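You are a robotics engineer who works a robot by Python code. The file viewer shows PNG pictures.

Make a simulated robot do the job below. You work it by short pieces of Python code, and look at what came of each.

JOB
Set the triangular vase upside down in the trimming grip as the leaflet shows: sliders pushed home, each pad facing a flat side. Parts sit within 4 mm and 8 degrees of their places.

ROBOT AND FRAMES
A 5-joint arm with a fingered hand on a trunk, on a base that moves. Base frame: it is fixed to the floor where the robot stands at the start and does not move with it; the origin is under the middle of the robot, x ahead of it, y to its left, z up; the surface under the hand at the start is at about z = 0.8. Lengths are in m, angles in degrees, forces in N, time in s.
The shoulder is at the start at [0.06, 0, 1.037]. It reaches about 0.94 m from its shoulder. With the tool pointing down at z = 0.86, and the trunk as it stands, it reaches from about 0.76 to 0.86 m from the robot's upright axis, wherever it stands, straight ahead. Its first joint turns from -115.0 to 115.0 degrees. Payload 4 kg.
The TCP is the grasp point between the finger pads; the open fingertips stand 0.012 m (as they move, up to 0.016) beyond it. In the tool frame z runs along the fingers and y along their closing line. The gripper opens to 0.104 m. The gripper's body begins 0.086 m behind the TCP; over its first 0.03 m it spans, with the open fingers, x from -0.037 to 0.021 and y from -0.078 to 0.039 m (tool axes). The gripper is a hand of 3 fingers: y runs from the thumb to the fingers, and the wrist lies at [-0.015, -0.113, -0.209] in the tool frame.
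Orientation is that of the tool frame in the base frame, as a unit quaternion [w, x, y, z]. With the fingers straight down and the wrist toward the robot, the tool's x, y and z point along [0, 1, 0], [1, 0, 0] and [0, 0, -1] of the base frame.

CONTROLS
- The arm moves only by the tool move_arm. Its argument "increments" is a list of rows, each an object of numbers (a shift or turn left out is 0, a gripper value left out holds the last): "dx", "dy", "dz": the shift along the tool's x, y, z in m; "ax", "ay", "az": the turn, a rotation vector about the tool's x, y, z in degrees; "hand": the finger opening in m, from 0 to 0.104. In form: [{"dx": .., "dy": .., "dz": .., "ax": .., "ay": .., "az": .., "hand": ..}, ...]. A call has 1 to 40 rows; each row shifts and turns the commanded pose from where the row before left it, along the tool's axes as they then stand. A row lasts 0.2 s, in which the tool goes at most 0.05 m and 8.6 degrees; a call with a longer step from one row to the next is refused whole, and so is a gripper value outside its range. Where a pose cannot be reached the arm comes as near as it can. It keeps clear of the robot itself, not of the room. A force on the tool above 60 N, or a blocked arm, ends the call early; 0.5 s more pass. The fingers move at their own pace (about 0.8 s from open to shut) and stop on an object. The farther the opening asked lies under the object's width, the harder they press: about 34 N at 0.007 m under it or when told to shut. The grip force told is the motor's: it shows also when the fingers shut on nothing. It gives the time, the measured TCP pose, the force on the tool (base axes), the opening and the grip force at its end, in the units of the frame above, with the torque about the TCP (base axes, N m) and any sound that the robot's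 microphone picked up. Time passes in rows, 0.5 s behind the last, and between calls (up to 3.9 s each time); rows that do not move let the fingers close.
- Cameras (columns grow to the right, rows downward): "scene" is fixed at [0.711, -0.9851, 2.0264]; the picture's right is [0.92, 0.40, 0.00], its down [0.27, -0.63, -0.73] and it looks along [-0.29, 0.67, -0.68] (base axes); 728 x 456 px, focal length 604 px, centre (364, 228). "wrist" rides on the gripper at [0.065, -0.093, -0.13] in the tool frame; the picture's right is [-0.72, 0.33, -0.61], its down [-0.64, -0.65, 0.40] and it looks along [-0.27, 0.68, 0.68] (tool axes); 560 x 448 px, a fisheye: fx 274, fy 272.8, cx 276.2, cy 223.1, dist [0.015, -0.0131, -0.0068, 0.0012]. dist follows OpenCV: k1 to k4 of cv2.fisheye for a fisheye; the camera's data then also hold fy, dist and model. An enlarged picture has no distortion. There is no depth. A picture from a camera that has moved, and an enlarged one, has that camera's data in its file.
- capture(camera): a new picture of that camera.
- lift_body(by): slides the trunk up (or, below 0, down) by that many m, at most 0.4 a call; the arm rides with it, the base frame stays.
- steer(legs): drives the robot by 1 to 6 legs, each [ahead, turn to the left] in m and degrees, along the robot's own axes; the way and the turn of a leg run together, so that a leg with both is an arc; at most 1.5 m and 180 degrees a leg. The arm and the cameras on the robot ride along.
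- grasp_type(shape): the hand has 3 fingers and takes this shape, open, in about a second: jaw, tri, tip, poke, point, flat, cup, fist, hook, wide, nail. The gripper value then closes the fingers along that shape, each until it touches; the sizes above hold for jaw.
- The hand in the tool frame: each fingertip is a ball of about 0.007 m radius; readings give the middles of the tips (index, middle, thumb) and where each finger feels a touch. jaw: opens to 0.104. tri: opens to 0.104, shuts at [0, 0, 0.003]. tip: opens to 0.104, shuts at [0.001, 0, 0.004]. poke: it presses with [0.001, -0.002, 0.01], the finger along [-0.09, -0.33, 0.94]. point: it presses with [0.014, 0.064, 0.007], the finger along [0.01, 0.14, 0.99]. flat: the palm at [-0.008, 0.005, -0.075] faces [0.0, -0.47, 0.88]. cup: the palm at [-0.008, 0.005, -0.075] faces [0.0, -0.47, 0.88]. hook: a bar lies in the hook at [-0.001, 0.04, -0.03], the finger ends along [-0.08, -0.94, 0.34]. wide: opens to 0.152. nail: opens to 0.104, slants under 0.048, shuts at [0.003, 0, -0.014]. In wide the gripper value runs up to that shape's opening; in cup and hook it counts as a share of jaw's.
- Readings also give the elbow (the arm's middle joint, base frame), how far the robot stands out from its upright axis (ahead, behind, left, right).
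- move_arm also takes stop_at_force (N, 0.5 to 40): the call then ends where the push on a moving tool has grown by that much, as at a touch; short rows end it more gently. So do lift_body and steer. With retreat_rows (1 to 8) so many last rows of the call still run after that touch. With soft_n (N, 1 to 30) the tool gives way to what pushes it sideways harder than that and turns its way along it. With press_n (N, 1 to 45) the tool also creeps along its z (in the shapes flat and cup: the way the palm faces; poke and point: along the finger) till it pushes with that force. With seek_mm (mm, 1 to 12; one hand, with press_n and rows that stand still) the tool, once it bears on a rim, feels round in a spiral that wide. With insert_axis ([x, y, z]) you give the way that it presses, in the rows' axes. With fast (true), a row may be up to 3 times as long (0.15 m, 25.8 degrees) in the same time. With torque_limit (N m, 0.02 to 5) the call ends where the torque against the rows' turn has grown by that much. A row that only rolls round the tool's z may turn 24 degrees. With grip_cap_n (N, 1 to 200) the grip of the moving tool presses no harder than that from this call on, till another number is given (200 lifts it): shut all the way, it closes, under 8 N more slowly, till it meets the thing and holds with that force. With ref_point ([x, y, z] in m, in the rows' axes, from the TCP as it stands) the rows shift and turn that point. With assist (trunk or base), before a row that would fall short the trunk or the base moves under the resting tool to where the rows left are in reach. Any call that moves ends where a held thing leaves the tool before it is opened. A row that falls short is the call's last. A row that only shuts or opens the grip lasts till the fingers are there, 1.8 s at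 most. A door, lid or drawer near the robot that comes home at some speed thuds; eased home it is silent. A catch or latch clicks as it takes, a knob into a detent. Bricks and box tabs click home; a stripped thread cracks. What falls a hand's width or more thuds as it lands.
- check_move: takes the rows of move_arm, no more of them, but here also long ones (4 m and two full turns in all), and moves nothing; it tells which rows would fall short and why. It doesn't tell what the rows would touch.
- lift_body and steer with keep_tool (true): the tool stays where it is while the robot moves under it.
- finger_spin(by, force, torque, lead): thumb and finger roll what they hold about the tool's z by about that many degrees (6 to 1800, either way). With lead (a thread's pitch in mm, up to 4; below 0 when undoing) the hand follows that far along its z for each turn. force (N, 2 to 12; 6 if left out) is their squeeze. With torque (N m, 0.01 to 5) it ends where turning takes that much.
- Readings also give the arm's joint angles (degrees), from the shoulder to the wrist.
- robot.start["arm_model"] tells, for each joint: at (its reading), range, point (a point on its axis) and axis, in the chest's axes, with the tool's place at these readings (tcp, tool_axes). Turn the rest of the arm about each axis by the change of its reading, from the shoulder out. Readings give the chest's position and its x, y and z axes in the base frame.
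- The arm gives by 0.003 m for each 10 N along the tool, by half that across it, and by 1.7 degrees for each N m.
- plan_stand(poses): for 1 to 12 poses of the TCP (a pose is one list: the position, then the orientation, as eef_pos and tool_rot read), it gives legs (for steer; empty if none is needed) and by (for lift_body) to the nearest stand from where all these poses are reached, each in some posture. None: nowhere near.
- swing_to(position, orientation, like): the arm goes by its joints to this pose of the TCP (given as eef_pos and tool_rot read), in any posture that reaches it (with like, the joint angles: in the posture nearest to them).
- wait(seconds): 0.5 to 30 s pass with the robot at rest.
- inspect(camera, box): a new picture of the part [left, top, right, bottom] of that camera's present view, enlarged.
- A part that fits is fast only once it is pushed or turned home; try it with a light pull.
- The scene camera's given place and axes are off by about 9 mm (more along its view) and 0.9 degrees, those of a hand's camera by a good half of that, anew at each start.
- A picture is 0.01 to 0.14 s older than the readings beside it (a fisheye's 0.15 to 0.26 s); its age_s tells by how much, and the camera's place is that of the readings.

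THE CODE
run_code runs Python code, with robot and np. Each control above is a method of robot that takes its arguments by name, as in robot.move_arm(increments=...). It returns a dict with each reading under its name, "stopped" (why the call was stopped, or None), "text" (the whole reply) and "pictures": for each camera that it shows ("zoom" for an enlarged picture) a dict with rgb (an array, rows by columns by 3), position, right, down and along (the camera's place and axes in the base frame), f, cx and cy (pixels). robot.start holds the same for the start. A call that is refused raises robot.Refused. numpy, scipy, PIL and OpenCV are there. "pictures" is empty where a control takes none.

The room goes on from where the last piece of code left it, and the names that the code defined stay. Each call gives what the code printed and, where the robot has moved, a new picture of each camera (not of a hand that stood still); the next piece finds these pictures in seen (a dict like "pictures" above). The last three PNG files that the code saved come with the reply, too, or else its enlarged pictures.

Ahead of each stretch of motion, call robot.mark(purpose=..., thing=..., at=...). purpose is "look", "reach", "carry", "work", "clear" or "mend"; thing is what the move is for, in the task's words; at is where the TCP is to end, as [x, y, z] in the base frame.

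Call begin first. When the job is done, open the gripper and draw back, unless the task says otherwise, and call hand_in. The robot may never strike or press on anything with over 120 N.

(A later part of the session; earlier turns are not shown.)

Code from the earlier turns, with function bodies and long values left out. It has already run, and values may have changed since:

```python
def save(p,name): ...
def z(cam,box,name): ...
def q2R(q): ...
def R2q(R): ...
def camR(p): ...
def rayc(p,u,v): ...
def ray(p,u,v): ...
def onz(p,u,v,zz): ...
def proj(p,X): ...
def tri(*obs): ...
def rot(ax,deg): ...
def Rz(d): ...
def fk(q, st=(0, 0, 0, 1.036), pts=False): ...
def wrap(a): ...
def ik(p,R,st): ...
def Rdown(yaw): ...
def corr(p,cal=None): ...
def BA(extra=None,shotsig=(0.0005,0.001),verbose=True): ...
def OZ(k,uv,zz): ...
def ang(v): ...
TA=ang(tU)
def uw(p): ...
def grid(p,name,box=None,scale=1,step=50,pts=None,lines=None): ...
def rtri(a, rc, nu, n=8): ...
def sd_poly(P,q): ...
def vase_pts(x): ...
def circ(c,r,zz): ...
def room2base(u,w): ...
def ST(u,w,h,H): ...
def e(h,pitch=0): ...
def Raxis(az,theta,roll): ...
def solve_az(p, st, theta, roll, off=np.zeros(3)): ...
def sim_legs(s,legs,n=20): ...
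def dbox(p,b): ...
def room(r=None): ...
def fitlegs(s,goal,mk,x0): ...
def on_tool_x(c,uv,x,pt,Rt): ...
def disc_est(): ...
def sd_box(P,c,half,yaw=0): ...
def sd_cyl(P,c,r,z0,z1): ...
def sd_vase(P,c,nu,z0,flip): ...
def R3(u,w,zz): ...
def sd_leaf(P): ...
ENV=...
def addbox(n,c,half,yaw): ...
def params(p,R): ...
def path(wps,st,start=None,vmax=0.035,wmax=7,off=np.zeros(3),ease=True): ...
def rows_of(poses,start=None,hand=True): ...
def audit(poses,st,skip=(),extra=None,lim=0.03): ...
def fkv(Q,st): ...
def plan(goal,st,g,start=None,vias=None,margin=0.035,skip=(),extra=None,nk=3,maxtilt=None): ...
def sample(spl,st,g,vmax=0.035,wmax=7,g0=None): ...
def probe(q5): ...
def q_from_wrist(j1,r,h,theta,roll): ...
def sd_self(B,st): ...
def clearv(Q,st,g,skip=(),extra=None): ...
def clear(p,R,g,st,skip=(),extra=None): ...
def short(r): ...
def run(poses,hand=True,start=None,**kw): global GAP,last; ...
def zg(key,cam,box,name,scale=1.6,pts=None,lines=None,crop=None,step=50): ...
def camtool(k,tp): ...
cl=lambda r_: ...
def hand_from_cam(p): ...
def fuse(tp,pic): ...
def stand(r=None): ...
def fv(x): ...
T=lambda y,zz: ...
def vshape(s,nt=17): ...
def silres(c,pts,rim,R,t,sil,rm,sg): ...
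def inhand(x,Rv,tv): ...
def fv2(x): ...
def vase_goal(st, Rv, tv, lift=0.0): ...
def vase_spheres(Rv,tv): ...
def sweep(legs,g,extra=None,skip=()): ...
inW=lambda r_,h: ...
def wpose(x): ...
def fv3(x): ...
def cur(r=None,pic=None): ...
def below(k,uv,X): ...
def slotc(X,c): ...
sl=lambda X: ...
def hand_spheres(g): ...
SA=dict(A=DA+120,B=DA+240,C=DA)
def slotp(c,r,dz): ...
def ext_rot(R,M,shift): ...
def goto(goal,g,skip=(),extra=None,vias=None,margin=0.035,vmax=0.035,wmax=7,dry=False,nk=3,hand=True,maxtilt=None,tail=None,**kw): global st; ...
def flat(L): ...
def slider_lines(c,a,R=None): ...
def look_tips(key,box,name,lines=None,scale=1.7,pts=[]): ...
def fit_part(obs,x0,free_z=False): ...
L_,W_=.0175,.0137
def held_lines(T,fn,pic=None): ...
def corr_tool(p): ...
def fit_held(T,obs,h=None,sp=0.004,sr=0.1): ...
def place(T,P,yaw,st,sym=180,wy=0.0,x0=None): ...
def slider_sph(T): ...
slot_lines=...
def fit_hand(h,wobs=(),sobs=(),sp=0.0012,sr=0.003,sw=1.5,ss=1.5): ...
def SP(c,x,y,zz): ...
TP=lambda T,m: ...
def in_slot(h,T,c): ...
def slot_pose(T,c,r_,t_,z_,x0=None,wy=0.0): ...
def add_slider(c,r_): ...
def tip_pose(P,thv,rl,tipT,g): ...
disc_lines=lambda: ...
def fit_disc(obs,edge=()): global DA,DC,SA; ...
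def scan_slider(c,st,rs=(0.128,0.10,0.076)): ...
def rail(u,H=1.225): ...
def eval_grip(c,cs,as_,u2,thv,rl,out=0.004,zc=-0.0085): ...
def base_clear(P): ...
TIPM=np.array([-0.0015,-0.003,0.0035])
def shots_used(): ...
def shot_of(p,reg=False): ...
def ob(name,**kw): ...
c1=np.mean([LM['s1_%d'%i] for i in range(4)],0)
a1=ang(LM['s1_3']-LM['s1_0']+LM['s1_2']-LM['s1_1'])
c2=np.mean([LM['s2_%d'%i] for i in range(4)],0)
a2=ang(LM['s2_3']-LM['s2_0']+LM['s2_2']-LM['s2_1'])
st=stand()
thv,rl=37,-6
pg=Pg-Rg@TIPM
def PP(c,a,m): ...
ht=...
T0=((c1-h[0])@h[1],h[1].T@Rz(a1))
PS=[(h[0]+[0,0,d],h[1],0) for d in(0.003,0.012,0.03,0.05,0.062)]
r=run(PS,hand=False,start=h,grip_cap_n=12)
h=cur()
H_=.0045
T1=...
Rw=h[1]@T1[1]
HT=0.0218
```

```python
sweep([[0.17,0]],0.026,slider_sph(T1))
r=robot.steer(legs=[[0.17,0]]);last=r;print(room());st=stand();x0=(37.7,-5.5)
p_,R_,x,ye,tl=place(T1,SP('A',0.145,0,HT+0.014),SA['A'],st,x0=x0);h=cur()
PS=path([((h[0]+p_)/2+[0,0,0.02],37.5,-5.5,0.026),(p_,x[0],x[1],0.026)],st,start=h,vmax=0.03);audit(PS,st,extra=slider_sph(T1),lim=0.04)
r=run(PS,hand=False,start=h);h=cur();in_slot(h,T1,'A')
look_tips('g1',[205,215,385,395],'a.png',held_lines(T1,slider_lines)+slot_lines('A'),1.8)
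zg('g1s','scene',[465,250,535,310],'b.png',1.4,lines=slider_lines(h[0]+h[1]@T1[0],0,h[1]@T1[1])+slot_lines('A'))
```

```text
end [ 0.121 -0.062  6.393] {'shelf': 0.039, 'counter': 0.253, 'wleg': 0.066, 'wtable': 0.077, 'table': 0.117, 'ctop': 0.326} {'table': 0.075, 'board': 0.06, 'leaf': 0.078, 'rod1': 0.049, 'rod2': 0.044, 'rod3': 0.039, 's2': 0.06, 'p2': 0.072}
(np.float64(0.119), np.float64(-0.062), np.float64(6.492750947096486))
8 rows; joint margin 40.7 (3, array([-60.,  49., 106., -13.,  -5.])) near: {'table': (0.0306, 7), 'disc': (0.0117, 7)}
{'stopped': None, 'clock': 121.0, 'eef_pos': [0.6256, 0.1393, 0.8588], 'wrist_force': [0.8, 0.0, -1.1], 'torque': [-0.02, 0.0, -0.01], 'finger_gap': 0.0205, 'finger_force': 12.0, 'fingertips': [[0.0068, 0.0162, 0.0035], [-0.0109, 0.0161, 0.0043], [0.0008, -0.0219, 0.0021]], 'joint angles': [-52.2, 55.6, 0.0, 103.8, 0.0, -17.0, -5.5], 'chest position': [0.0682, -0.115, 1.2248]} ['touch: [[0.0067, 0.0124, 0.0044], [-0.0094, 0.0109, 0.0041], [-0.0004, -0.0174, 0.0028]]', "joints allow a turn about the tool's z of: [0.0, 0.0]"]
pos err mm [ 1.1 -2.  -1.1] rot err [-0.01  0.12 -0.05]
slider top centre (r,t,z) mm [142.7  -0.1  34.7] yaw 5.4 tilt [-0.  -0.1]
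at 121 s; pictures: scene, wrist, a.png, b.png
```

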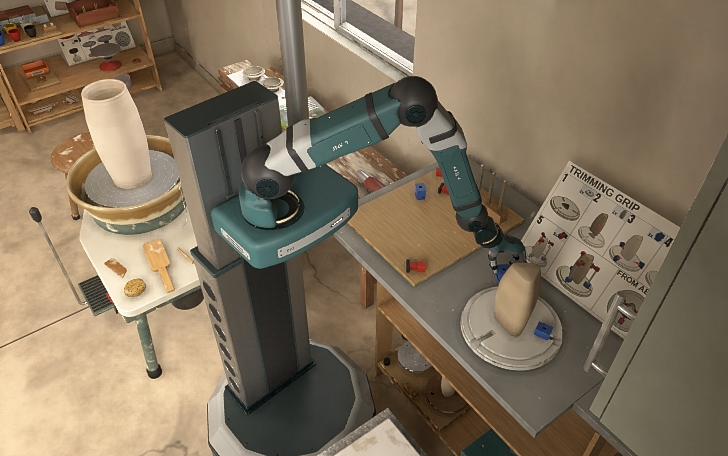

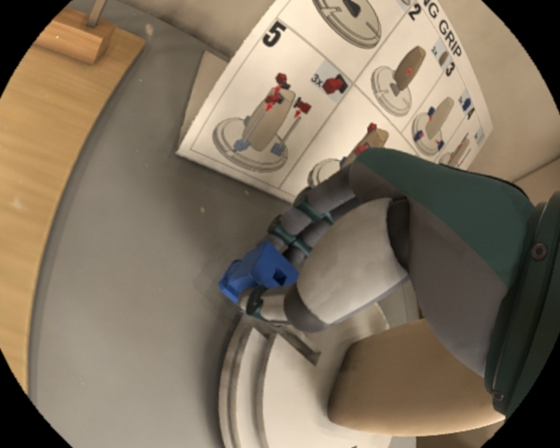

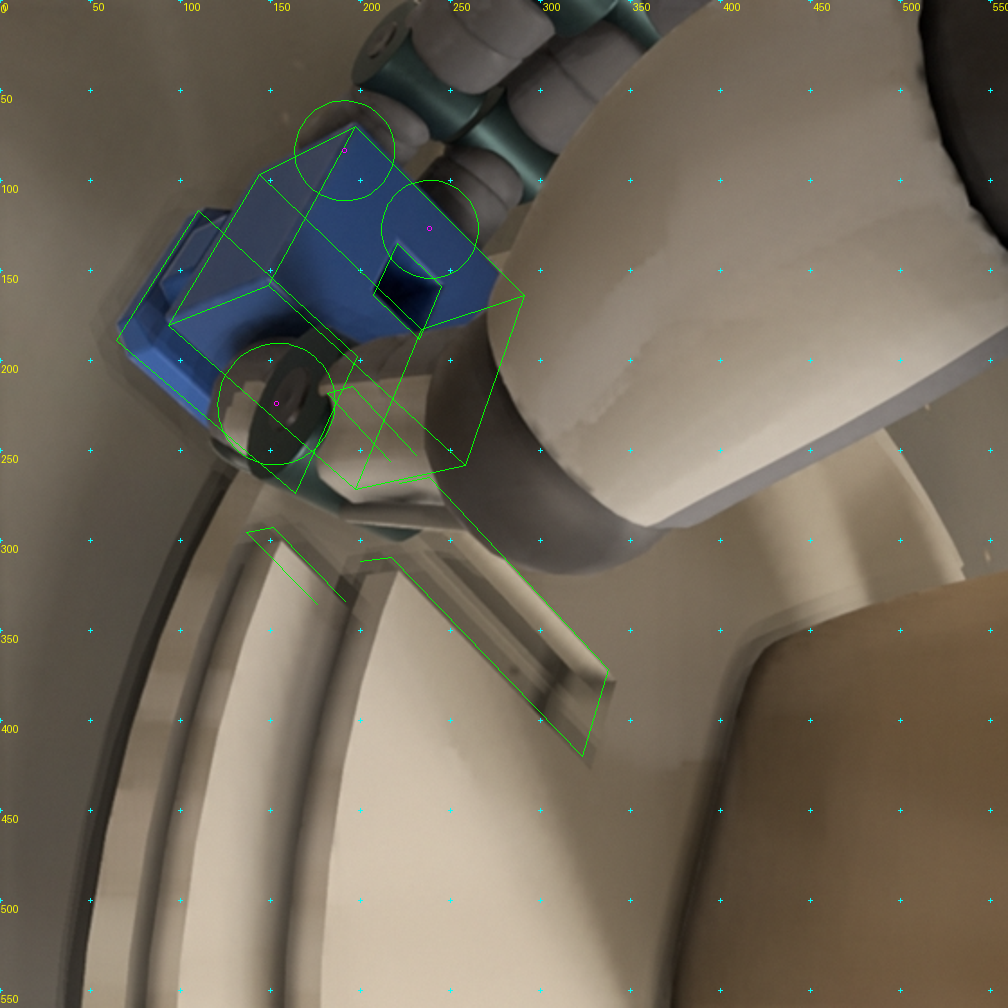

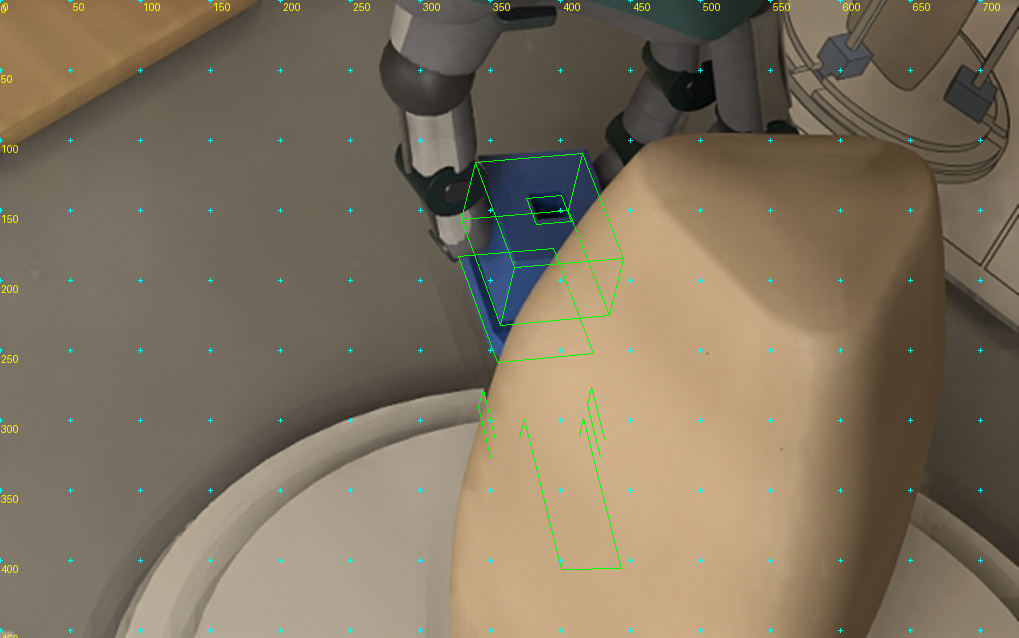

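```python
ht=fit_hand(h,[('g1',SP('A',.0583,-.0073,0),(342,378)),('g1',SP('A',.0583,.0073,0),(328,427)),('g1',SP('A',.1052,.0073,0),(221,317)),('g1',SP('A',.1212,.0135,-.007),(156,301))],
 [('g1s',TP(T1,(-L_,W_,0)),(417,106)),('g1s',TP(T1,(-L_,-W_,0)),(340,112)),('g1s',TP(T1,(L_,-W_,0)),(368,186))]);in_slot(ht,T1,'A')
PS=[slot_pose(T1,'A',r_,0.0007,HT+dz,x0,wy=0.3) for r_,dz in[(0.1435,0.010),(0.142,0.006),(0.138,0.0035),(0.134,0.003),(0.130,0.003),(0.127,0.003),(0.127,0.002),(0.127,0.001),(0.127,0.0),(0.127,-0.001),(0.127,-0.002),(0.127,-0.003)]]
in_slot(PS[-1],T1,'A')
r=run(PS,hand=False,start=ht,stop_at_force=2.5)
h=cur();in_slot(h,T1,'A')
look_tips('g1',[205,215,365,375],'a.png',held_lines(T1,slider_lines)+slot_lines('A'),1.8)
```

```text
hand corr mm [-0.4  1.9 -0.6] deg [ 0.03  0.04 -0.08] res [-0.  1. -1.  0.  1.  0. -1. -1. -0. -0. -0. -0. -0.  1.]
slider top centre (r,t,z) mm [144.7  -0.6  34.2] yaw 5.3 tilt [-0.1 -0.1]
slider top centre (r,t,z) mm [127.    0.7  18.8] yaw 3.1 tilt [-0.4 -0. ]
{'stopped': "stopped in row 12: the force on the tool changed by as much as was asked; the commanded pose now lies on the row's line, as far along as the tool got", 'clock': 124.1, 'eef_pos': [0.6311, 0.1248, 0.8465], 'wrist_force': [0.5, -0.7, 0.9], 'torque': [-0.01, -0.01, 0.03], 'finger_gap': 0.0203, 'finger_force': 12.4, 'fingertips': [[0.006, 0.0167, 0.005], [-0.0116, 0.0152, 0.0042], [0.0008, -0.0219, 0.0021]], 'joint angles': [-50.4, 57.3, 0.0, 103.4, 0.0, -18.3, -4.9], 'chest position': [0.0681, -0.115, 1.2248]} ['touch: [[0.0061, 0.0128, 0.0041], [-0.0099, 0.0102, 0.0044], [0.0011, -0.0168, 0.0032]]', "joints allow a turn about the tool's z of: [0.0, 0.0]", "stopped in row 12: the force on the tool changed by as much as was asked; the commanded pose now lies on the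 row's line, as far along as the tool got"]
pos err mm [-0.5 -0.1  3.4] rot err [-0.02  0.07  0.08]
slider top centre (r,t,z) mm [127.2   1.2  22.2] yaw 3.2 tilt [-0.4 -0.1]
at 124 s; pictures: scene, wrist, a.png
```

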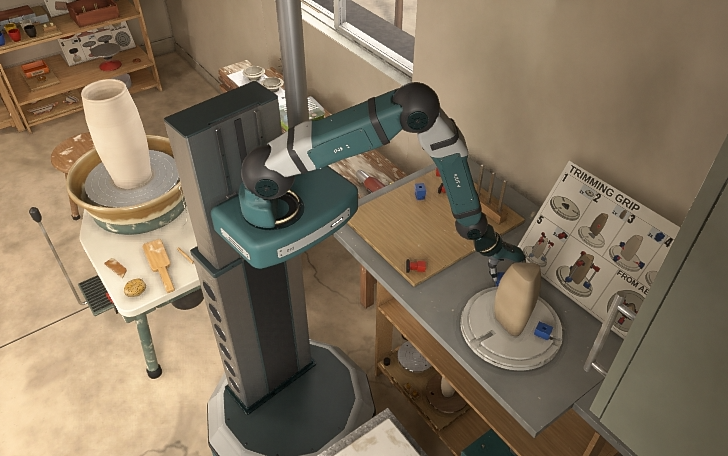

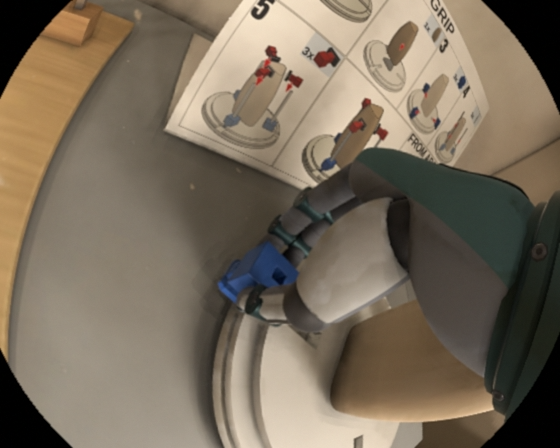

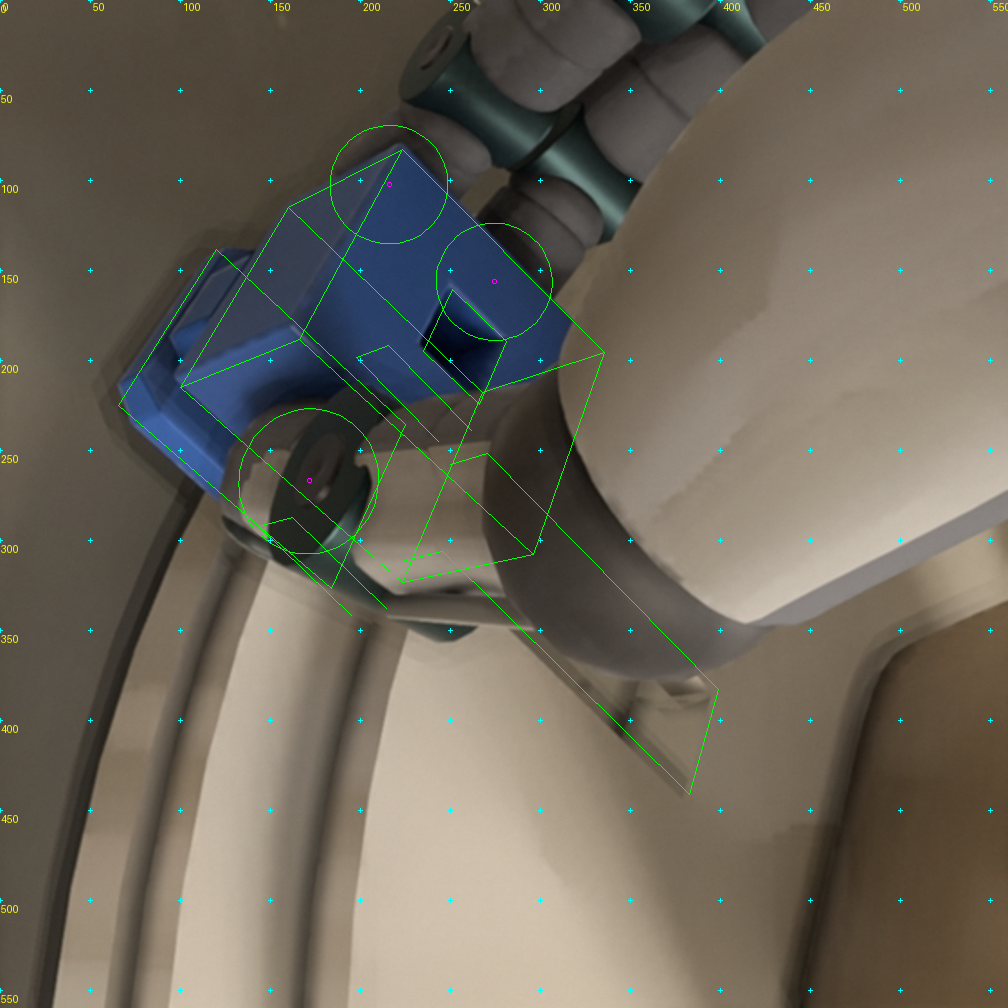

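```python
robot.mark(purpose='work',thing='second slider',at=SP('A',0.078,0,0.013).round(3).tolist())
z0=0.0224
PS=[slot_pose(T1,'A',r_,0.0008*min(1,(r_-0.07)/0.04),z0,x0,wy=0.3) for r_ in[0.1255,0.123]+list(np.arange(0.120,0.0705,-0.004))]
audit(PS,st,lim=0.02)
r=run(PS,hand=False,start=h,stop_at_force=5)
h=cur();in_slot(h,T1,'A')
look_tips('g1',[205,215,365,375],'a.png',slider_lines(SP('A',0.076,0,HT),SA['A'])+slot_lines('A'),1.6)
zg('g1s','scene',[455,255,580,380],'b.png',2,lines=disc_lines(),crop=[130,0,600,456])
```

```text
15 rows; joint margin 43.5 (4, array([-49.,  57., 103., -19.,  -5.])) near: {'disc': (0.0045, 14), 'vase': (0.0082, 14)}
{'stopped': "stopped in row 15: the force on the tool changed by as much as was asked; the commanded pose now lies on the row's line, as far along as the tool got", 'clock': 127.9, 'eef_pos': [0.6542, 0.0768, 0.8461], 'wrist_force': [-0.9, 2.0, 0.1], 'torque': [0.02, 0.05, 0.02], 'finger_gap': 0.019, 'finger_force': 12.7, 'fingertips': [[0.0071, 0.0157, 0.0042], [-0.0104, 0.0156, 0.0041], [0.0008, -0.0219, 0.0021]], 'joint angles': [-45.3, 57.2, 0.0, 103.4, 0.0, -18.4, -5.5], 'chest position': [0.0681, -0.1149, 1.2248]} ['touch: [[0.007, 0.011, 0.0044], [-0.0107, 0.011, 0.0041], [0.0008, -0.0167, 0.0033]]', "joints allow a turn about the tool's z of: [0.0, 0.0]", "stopped in row 15: the force on the tool changed by as much as was asked; the commanded pose now lies on the row's line, as far along as the tool got"]
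pos err mm [-1.6  2.4  0.9] rot err [ 0.19 -0.03  0.16]
slider top centre (r,t,z) mm [74.8  0.5 23.3] yaw -1.5 tilt [0.  0.1]
at 128 s; pictures: scene, wrist, a.png, b.png
```

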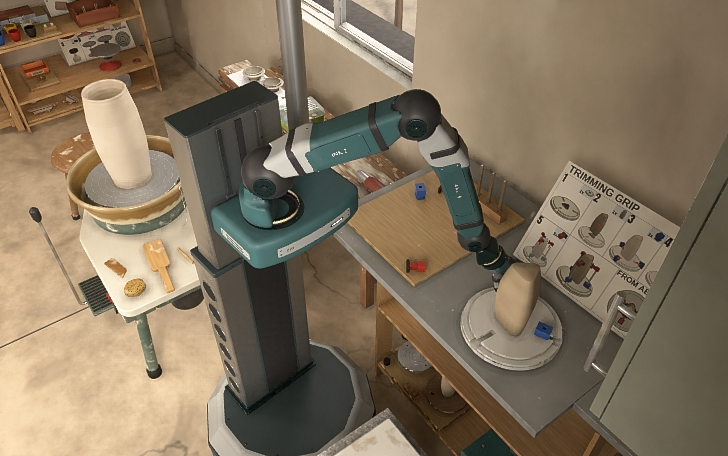

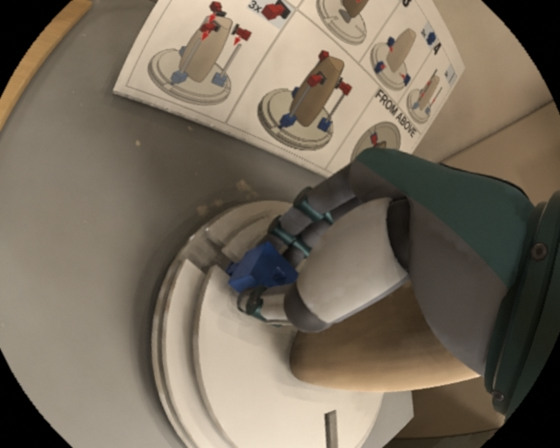

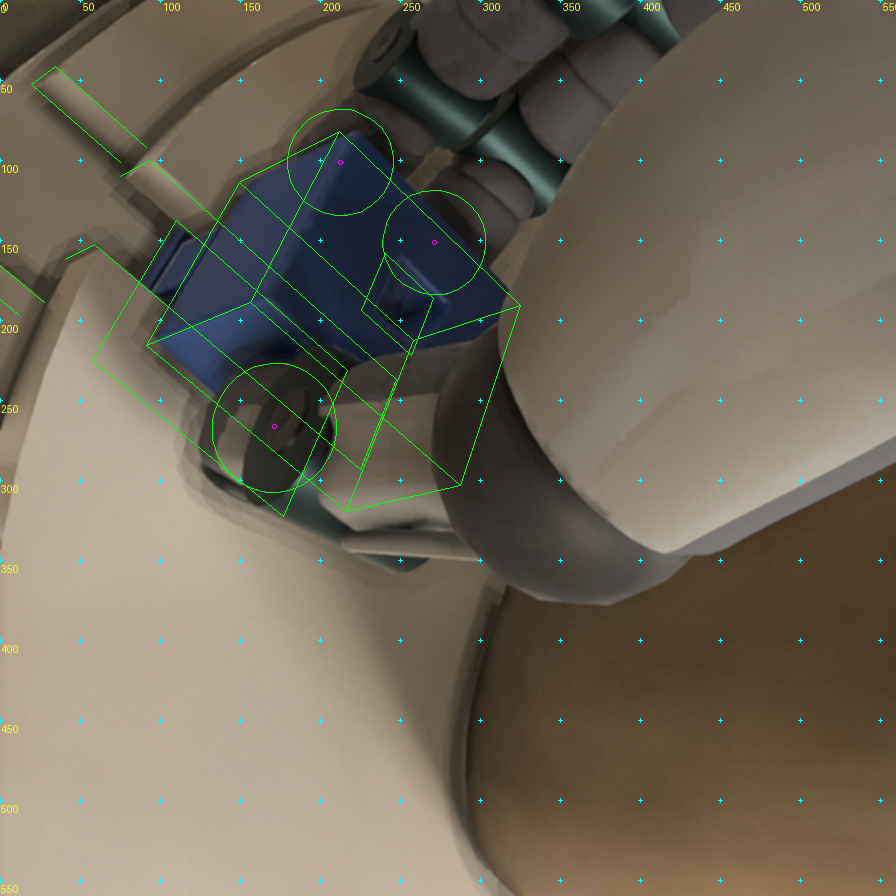

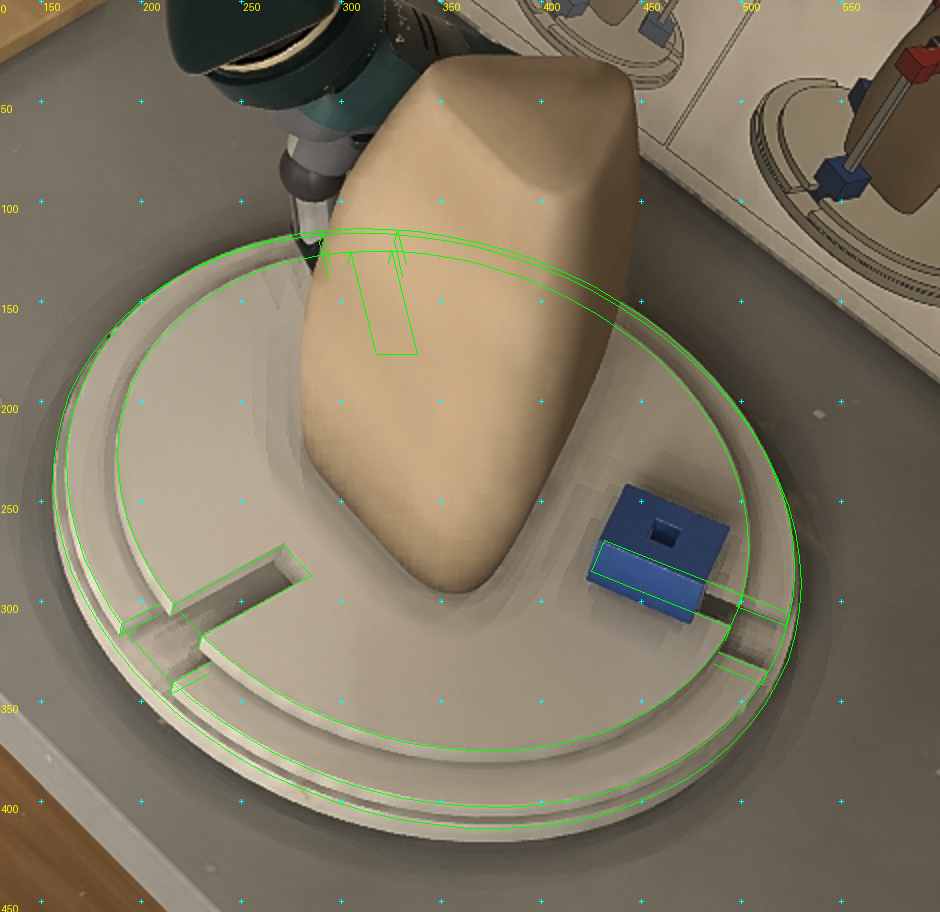

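```python
def hole_px(): 
    return None
PS=[(h[0]+d*e(SA['A']),h[1],0) for d in(0.001,0.002,0.003,0.004,0.005)]
r=run(PS,hand=False,start=h,stop_at_force=4)
h2=cur();in_slot(h2,T1,'A')
look_tips('g1',[205,215,365,375],'a.png',slider_lines(SP('A',0.076,0,HT),SA['A'])+slot_lines('A'),1.6)
```

```text
{'stopped': None, 'clock': 129.7, 'eef_pos': [0.6523, 0.0805, 0.847], 'wrist_force': [-0.5, 0.3, 0.1], 'torque': [-0.03, 0.01, 0.02], 'finger_gap': 0.019, 'finger_force': 11.6, 'fingertips': [[0.0059, 0.0166, 0.004], [-0.0104, 0.0156, 0.0041], [-0.0001, -0.0216, 0.0029]], 'joint angles': [-45.7, 57.2, 0.0, 103.4, 0.0, -18.5, -5.2], 'chest position': [0.0681, -0.115, 1.2248]} ['touch: [[0.0074, 0.0107, 0.0051], [-0.0103, 0.0109, 0.004], [-0.0002, -0.0164, 0.003]]', "joints allow a turn about the tool's z of: [0.0, 0.0]"]
pos err mm [ 0.2 -0.9  0.1] rot err [0.18 0.05 0.1 ]
slider top centre (r,t,z) mm [78.8  0.6 23.4] yaw -1.4 tilt [-0.1  0.1]
at 130 s; pictures: scene, wrist, a.png
```

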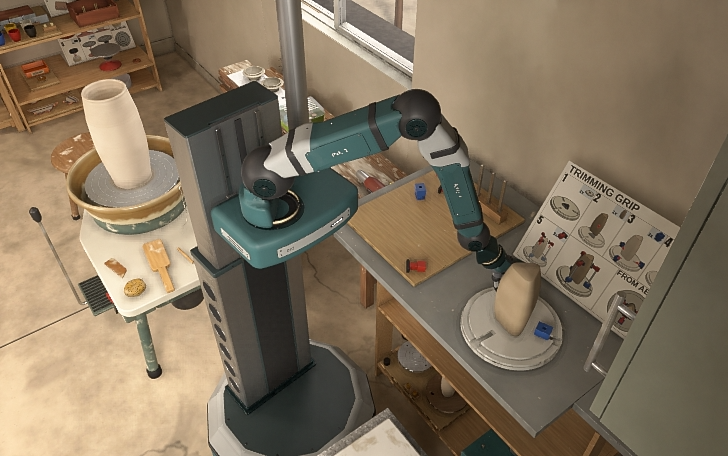

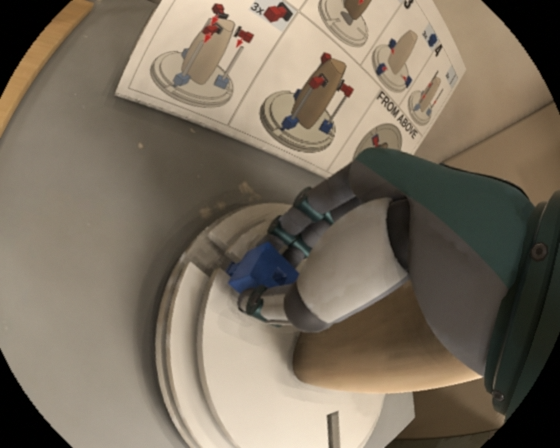

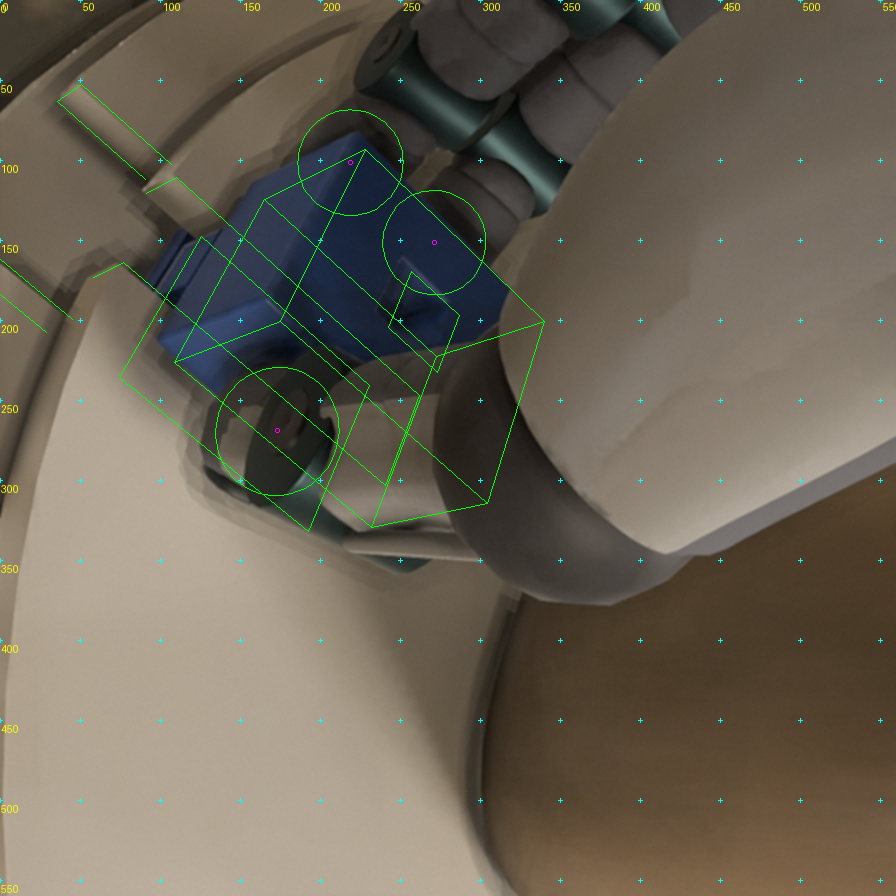

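```python
PS=[(h2[0]-d*e(SA['A']),h2[1],0) for d in np.arange(0.0015,0.009,0.0012)]
r=run(PS,hand=False,start=h2,stop_at_force=4.5)
h=cur();in_slot(h,T1,'A');add_slider('A',0.076)
robot.mark(purpose='clear',thing='second slider',at=SP('A',0.11,0,0.07).round(3).tolist())
P1=[(h[0],h[1],0.036),(h[0],h[1],0.05),(h[0]+[0,0,0.008],h[1],0.05),(h[0]+[0,0,0.02]+0.004*e(SA['A']),h[1],0.05)]
GAP=0.05;pe=h[0]+[0,0,0.05]+0.03*e(SA['A']);PS=P1+path([(pe,37.7,-5.5,0.05)],st,start=P1[-1][:2],vmax=0.02);audit(PS,st,lim=0.02)
r=run(PS,start=h)
look_tips('A20','wrist' and [170,235,330,395],'a.png',slider_lines(SP('A',0.076,0,HT),SA['A'])+slot_lines('A'),1.8)
```

```text
{'stopped': "stopped in row 7: the force on the tool changed by as much as was asked; the commanded pose now lies on the row's line, as far along as the tool got", 'clock': 131.6, 'eef_pos': [0.6548, 0.0774, 0.848], 'wrist_force': [-1.2, 2.1, 0.0], 'torque': [-0.03, 0.03, -0.01], 'finger_gap': 0.0189, 'finger_force': 12.1, 'fingertips': [[0.0073, 0.0156, 0.0054], [-0.0104, 0.0156, 0.0041], [0.0015, -0.0221, 0.0025]], 'joint angles': [-45.3, 57.2, 0.0, 103.4, 0.0, -18.4, -5.6], 'chest position': [0.068, -0.1146, 1.2248]} ['touch: [[0.0066, 0.0116, 0.0035], [-0.0115, 0.0112, 0.0048], [0.0008, -0.0178, 0.0027]]', "joints allow a turn about the tool's z of: [0.0, 0.0]", "stopped in row 7: the force on the tool changed by as much as was asked; the commanded pose now lies on the row's line, as far along as the tool got"]
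pos err mm [-1.4  5.3  0.5] rot err [-0.28 -0.18 -0.09]
slider top centre (r,t,z) mm [75.5 -0.3 23.9] yaw -1.4 tilt [0.2 0.2]
6 rows; joint margin 40.3 (5, array([-48.,  50., 107., -14.,  -5.])) near: {'disc': (0.0062, 0), 'vase': (0.0122, 0), 'slA': (0.0009, 0)}
{'stopped': None, 'clock': 134.3, 'eef_pos': [0.6442, 0.1026, 0.8961], 'wrist_force': [-0.3, -1.0, -0.3], 'torque': [-0.02, 0.0, 0.02], 'finger_gap': 0.0484, 'finger_force': 0.2, 'fingertips': [[0.0055, 0.0314, 0.0034], [-0.0107, 0.0325, 0.0038], [-0.0005, -0.0334, 0.0033]], 'joint angles': [-48.1, 49.7, 0.0, 106.6, 0.0, -13.8, -5.8], 'chest position': [0.0683, -0.1151, 1.2248]} ["joints allow a turn about the tool's z of: [0.0, 0.0]"]
pos err mm [ 1.9 -2.7 -0.6] rot err [-0.19  0.13  0.04]
at 134 s; pictures: scene, wrist, a.png
```

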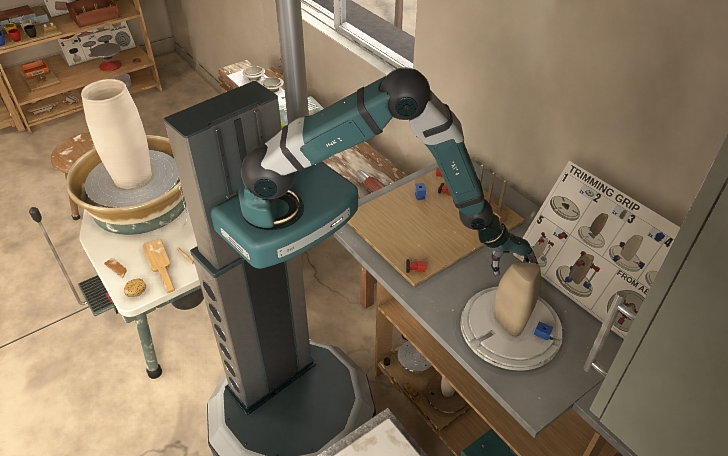

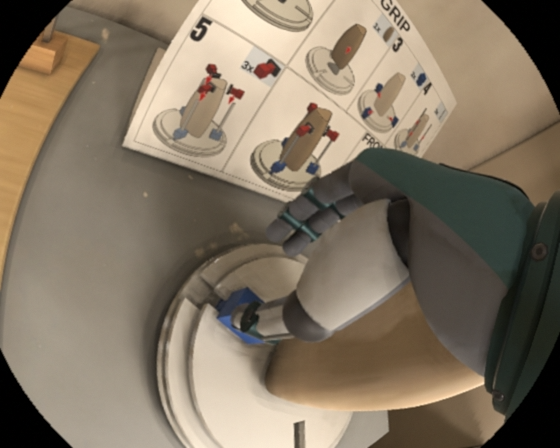

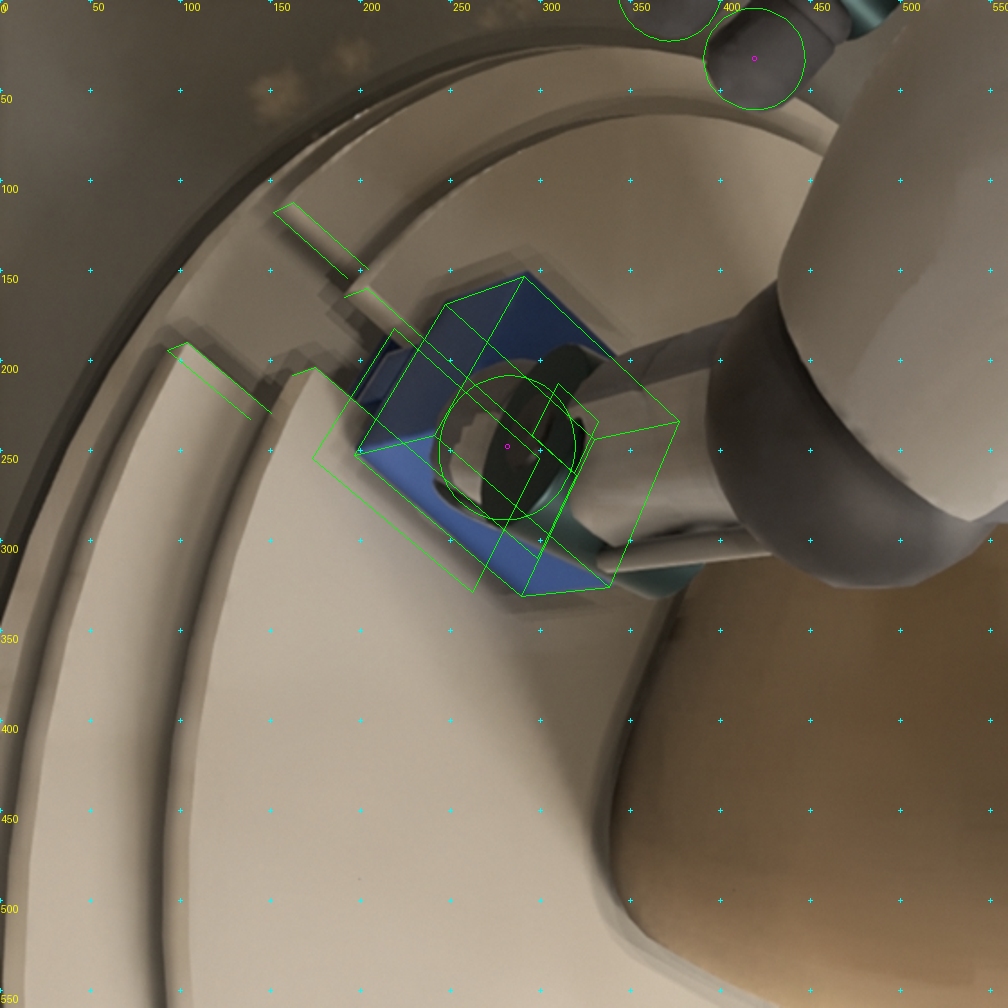

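```python
st=stand()
def eval_here(c,cs,as_,thv,rl,out,zc,s2_=None):
    s2_=s2_ or st;Pg=cs+[0,0,zc];az,Rg=solve_az(Pg,st,thv,rl,TIPM);skew=(ang(Rg[:,1])-as_)%180-90
    T=(TIPM-Rg.T@(Rz(as_)@[out,0,zc]),Rg.T@Rz(as_));tp=(np.array([[0.006,0.0177,0.004],[-0.011,0.0177,0.004],[0,-0.0237,0.003]])-T[0])@T[1];o=[]
    for r_ in(0.128,0.076):
        p_,R_,x,ye,tl=place(T,SP(c,r_,0,HT),SA[c],s2_,x0=(thv,rl));o.append((round(float(ye),1),{k:round(v*1000,1) for k,v in clear(p_,R_,0.024,s2_,skip=('s2',))[0].items() if v<0.03}))
    print(thv,rl,'skew',round(skew,1),'tips',(tp[:,[0,2]]*1000).round(1).tolist(),o)
for thv,rl in[(40,38),(42,42),(44,42),(44,46),(46,44),(48,46)]: eval_here('B',c2,a2,thv,rl,0,-0.0075)
```

```text
40 38 skew 5.8 tips [[-9.1, -6.2], [6.4, -12.9], [0.9, -5.3]] [(0.4, {'disc': 14.3}), (5.0, {'disc': 2.0, 'vase': 24.4})]
42 42 skew 2.8 tips [[-7.9, -5.6], [7.3, -13.2], [-0.1, -5.3]] [(0.3, {'disc': 14.6}), (5.0, {'disc': 1.6, 'vase': 25.5})]
44 42 skew 2.8 tips [[-7.9, -4.9], [7.2, -12.8], [-0.1, -5.9]] [(0.3, {'disc': 14.9}), (5.0, {'disc': 2.1, 'vase': 25.5})]
44 46 skew -0.1 tips [[-6.7, -5.2], [8.0, -13.7], [-1.1, -5.3]] [(0.3, {'disc': 14.8}), (5.0, {'disc': 1.2, 'vase': 26.7})]
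46 44 skew 1.3 tips [[-7.2, -4.3], [7.5, -12.8], [-0.6, -6.2]] [(0.3, {'disc': 15.2}), (5.0, {'disc': 2.2, 'vase': 26.0})]
48 46 skew -0.1 tips [[-6.6, -3.7], [7.8, -12.8], [-1.0, -6.5]] [(0.3, {'disc': 15.4}), (5.0, {'disc': 2.2, 'vase': 26.6})]
at 134 s; pictures: none, as the robot has not moved
```

```python
thv,rl=44,42;Pg=c2+[0,0,-0.0075];az,Rg=solve_az(Pg,st,thv,rl,TIPM);pg=Pg-Rg@TIPM
pre=pg+[0,0,0.028]-Rg[:,2]*0.008
robot.mark(purpose='reach',thing='third slider',at=pg.round(3).tolist())
h=cur();PS=path([(R3(0.27,0.44,0.925),40,20,0.05),(pre,thv,rl,0.05)],st,start=h);audit(PS,st,lim=0.04)
r=run(PS,hand=False,start=h)
look_tips('g2',[205,205,365,385],'a.png',slider_lines(c2,a2))
zg('g2s','scene',[390,160,460,215],'b.png',1.3,lines=slider_lines(c2,a2),pts=np.array(last['fingertips'])@cur()[1].T+cur()[0])
```

```text
15 rows; joint margin 21.4 (14, array([-91.,  53., 115., -32.,  42.])) near: {'s2': (0.0241, 14), 'p2': (0.036, 14)}
{'stopped': None, 'clock': 137.9, 'eef_pos': [0.3126, 0.3838, 0.8792], 'wrist_force': [0.0, 0.3, -0.8], 'torque': [0.01, -0.03, 0.02], 'finger_gap': 0.0484, 'finger_force': 0.0, 'fingertips': [[0.0055, 0.0314, 0.0034], [-0.0107, 0.0325, 0.0038], [-0.0005, -0.0334, 0.0033]], 'joint angles': [-90.7, 53.1, 0.0, 115.3, 0.0, -32.8, 41.9], 'chest position': [0.0682, -0.115, 1.2248]} ["joints allow a turn about the tool's z of: [0.0, 0.0]"]
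pos err mm [-1.1  2.2 -0.6] rot err [ 0.4  -0.13  0.25]
at 138 s; pictures: scene, wrist, a.png, b.png
```

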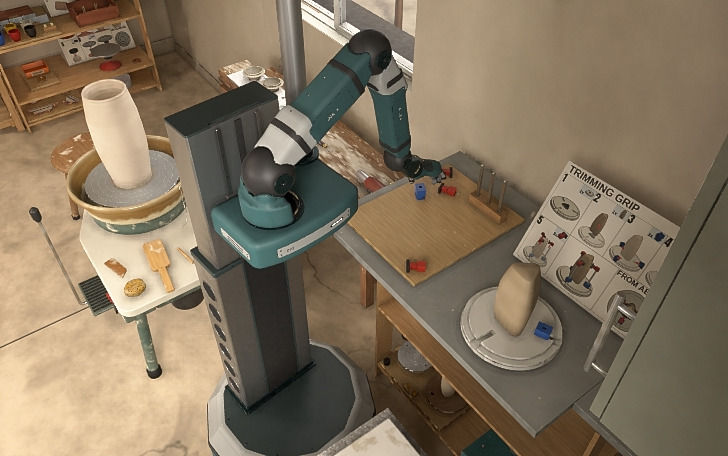

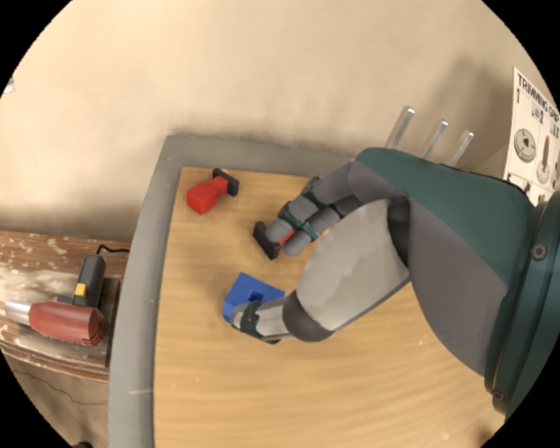

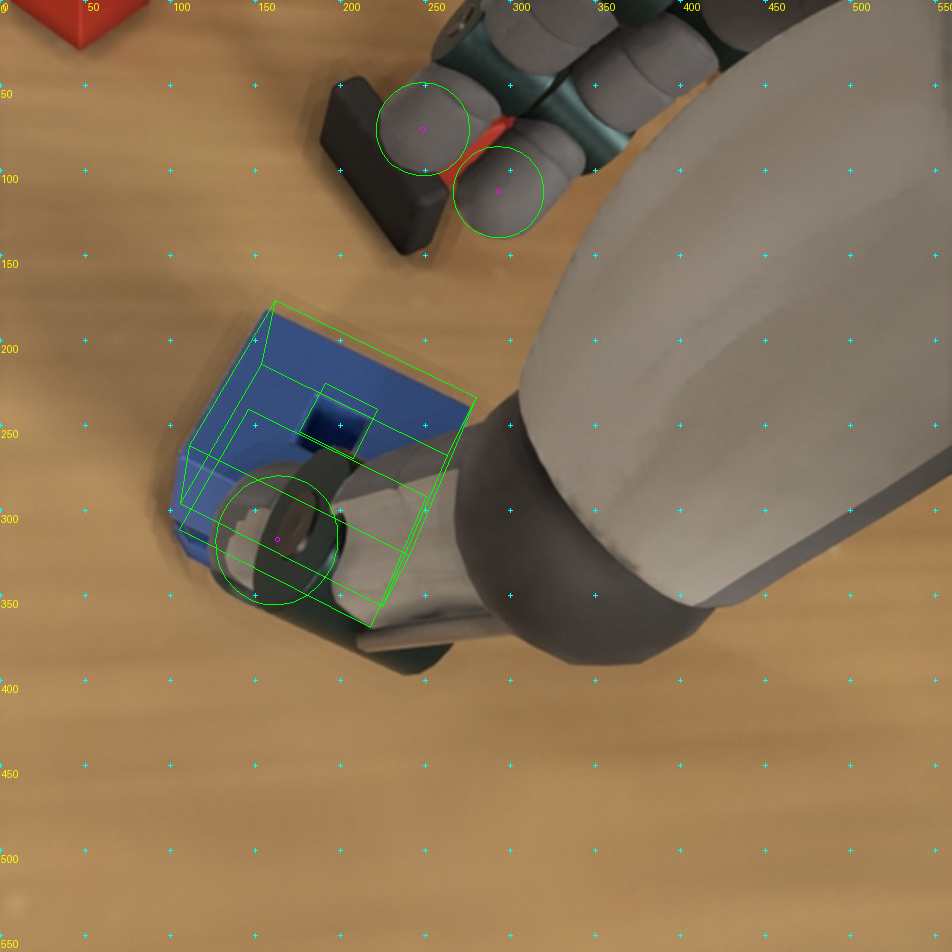

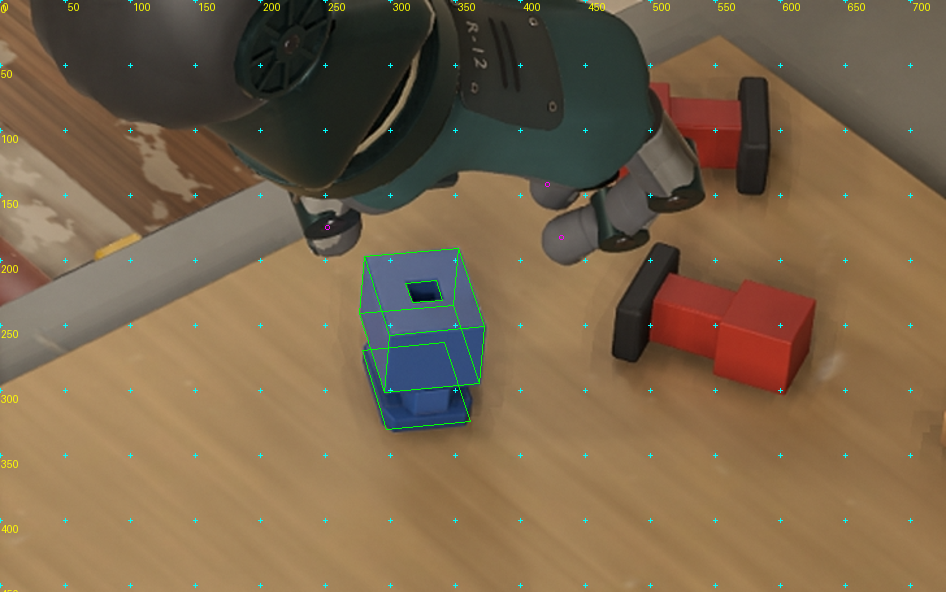

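```python
import inspect as _i
print(cur())
print(c2,a2,pg,thv,rl,GAP)
print(ENV.keys())
print(room())
print({k:last[k] for k in last if k not in('pictures','text')})
```

```text
(array([0.3139, 0.3831, 0.8796]), array([[-0.4913,  0.8265, -0.2748],
       [ 0.734 ,  0.5627,  0.3802],
       [ 0.4689, -0.0149, -0.8831]]))
[0.3101 0.3824 0.8489] -58.45674098881225 [0.3128 0.3839 0.8452] 44 42 0.05
dict_keys(['table', 'board', 'wall', 'leaf', 'counter', 'disc', 'rack', 'rod1', 'rod2', 'rod3', 's2', 'p1', 'p2', 'p3', 'wheelpot', 'vase', 'slC', 'cabinet', 'slA'])
(np.float64(0.119), np.float64(-0.063), np.float64(6.52357736810448))
{'stopped': None, 'clock': 137.9, 'eef_pos': [0.3126, 0.3838, 0.8792], 'tool_rot': [-0.217, 0.455, 0.857, 0.107], 'wrist_force': [0.0, 0.3, -0.8], 'torque': [0.01, -0.03, 0.02], 'finger_gap': 0.0484, 'finger_force': 0.0, 'shape': 'jaw', 'fingertips': [[0.0055, 0.0314, 0.0034], [-0.0107, 0.0325, 0.0038], [-0.0005, -0.0334, 0.0033]], 'joint angles': [-90.7, 53.1, 0.0, 115.3, 0.0, -32.8, 41.9], 'elbow': [0.2387, 0.1312, 1.3999], "joints allow a turn about the tool's z of": [0.0, 0.0], 'trunk travel left (down, up)': [-0.738, 0.252], 'robot x, y, heading': [0.0627, -0.1148, -24.3], 'stands out': [0.286, 0.286, 0.602, 0.326], 'chest position': [0.0682, -0.115, 1.2248], 'chest axes': [[0.9117, -0.4108, 0.0], [0.4108, 0.9117, -0.0003], [0.0001, 0.0002, 1.0]]}
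at 138 s; pictures: none, as the robot has not moved
```

```python
print(L_,W_,HT)
h=fit_hand(cur(),[('g2',PP(c2,a2,(-L_,W_,0)),(157,182)),('g2',PP(c2,a2,(L_,W_,0)),(277,240)),('g2',PP(c2,a2,(-L_,-W_,0)),(106,268)),('g2',PP(c2,a2,(0,0,0)),(196,253))])
print(h, cur()[0])
import dis
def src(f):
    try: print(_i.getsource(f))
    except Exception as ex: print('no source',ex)
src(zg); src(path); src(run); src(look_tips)
```

```text
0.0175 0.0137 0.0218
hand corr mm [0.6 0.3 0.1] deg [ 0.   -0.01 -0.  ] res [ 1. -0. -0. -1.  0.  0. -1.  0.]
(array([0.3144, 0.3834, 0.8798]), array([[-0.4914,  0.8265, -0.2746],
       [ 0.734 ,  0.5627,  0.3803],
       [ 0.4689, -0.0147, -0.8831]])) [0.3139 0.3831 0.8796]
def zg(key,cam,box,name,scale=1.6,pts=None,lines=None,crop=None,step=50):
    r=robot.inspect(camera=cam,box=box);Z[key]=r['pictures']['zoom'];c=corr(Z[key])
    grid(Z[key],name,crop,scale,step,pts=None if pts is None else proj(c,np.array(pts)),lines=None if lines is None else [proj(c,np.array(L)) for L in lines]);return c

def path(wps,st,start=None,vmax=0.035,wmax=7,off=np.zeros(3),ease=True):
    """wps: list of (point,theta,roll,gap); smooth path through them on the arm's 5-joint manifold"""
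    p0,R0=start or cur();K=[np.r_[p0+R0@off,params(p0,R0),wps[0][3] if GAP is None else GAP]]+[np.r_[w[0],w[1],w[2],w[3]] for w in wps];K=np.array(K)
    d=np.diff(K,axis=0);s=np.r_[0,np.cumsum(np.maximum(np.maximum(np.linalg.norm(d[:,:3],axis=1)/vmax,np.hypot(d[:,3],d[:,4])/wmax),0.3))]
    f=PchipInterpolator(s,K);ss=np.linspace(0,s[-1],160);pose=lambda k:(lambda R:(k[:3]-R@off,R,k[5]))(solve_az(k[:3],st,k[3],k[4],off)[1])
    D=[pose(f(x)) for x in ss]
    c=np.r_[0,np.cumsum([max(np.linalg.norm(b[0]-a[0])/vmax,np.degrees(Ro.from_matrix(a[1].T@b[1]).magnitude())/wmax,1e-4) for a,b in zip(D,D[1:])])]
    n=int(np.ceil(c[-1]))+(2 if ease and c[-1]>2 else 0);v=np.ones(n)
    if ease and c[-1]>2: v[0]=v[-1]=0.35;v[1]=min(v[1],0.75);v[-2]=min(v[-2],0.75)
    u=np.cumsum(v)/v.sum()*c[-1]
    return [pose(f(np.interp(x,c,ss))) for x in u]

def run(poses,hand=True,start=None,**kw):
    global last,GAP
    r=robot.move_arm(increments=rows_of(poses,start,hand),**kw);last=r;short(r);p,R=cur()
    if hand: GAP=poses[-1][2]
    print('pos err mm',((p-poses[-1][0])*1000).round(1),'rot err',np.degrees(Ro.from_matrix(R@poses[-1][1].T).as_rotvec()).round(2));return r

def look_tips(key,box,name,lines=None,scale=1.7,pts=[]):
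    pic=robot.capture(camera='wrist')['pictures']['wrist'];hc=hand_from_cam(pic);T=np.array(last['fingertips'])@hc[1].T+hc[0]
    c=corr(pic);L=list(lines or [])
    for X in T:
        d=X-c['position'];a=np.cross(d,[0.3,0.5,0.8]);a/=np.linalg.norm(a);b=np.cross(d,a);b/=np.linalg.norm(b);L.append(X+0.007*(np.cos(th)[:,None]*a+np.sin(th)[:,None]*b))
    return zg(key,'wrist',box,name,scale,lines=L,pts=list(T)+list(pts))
at 138 s; pictures: none, as the robot has not moved
```

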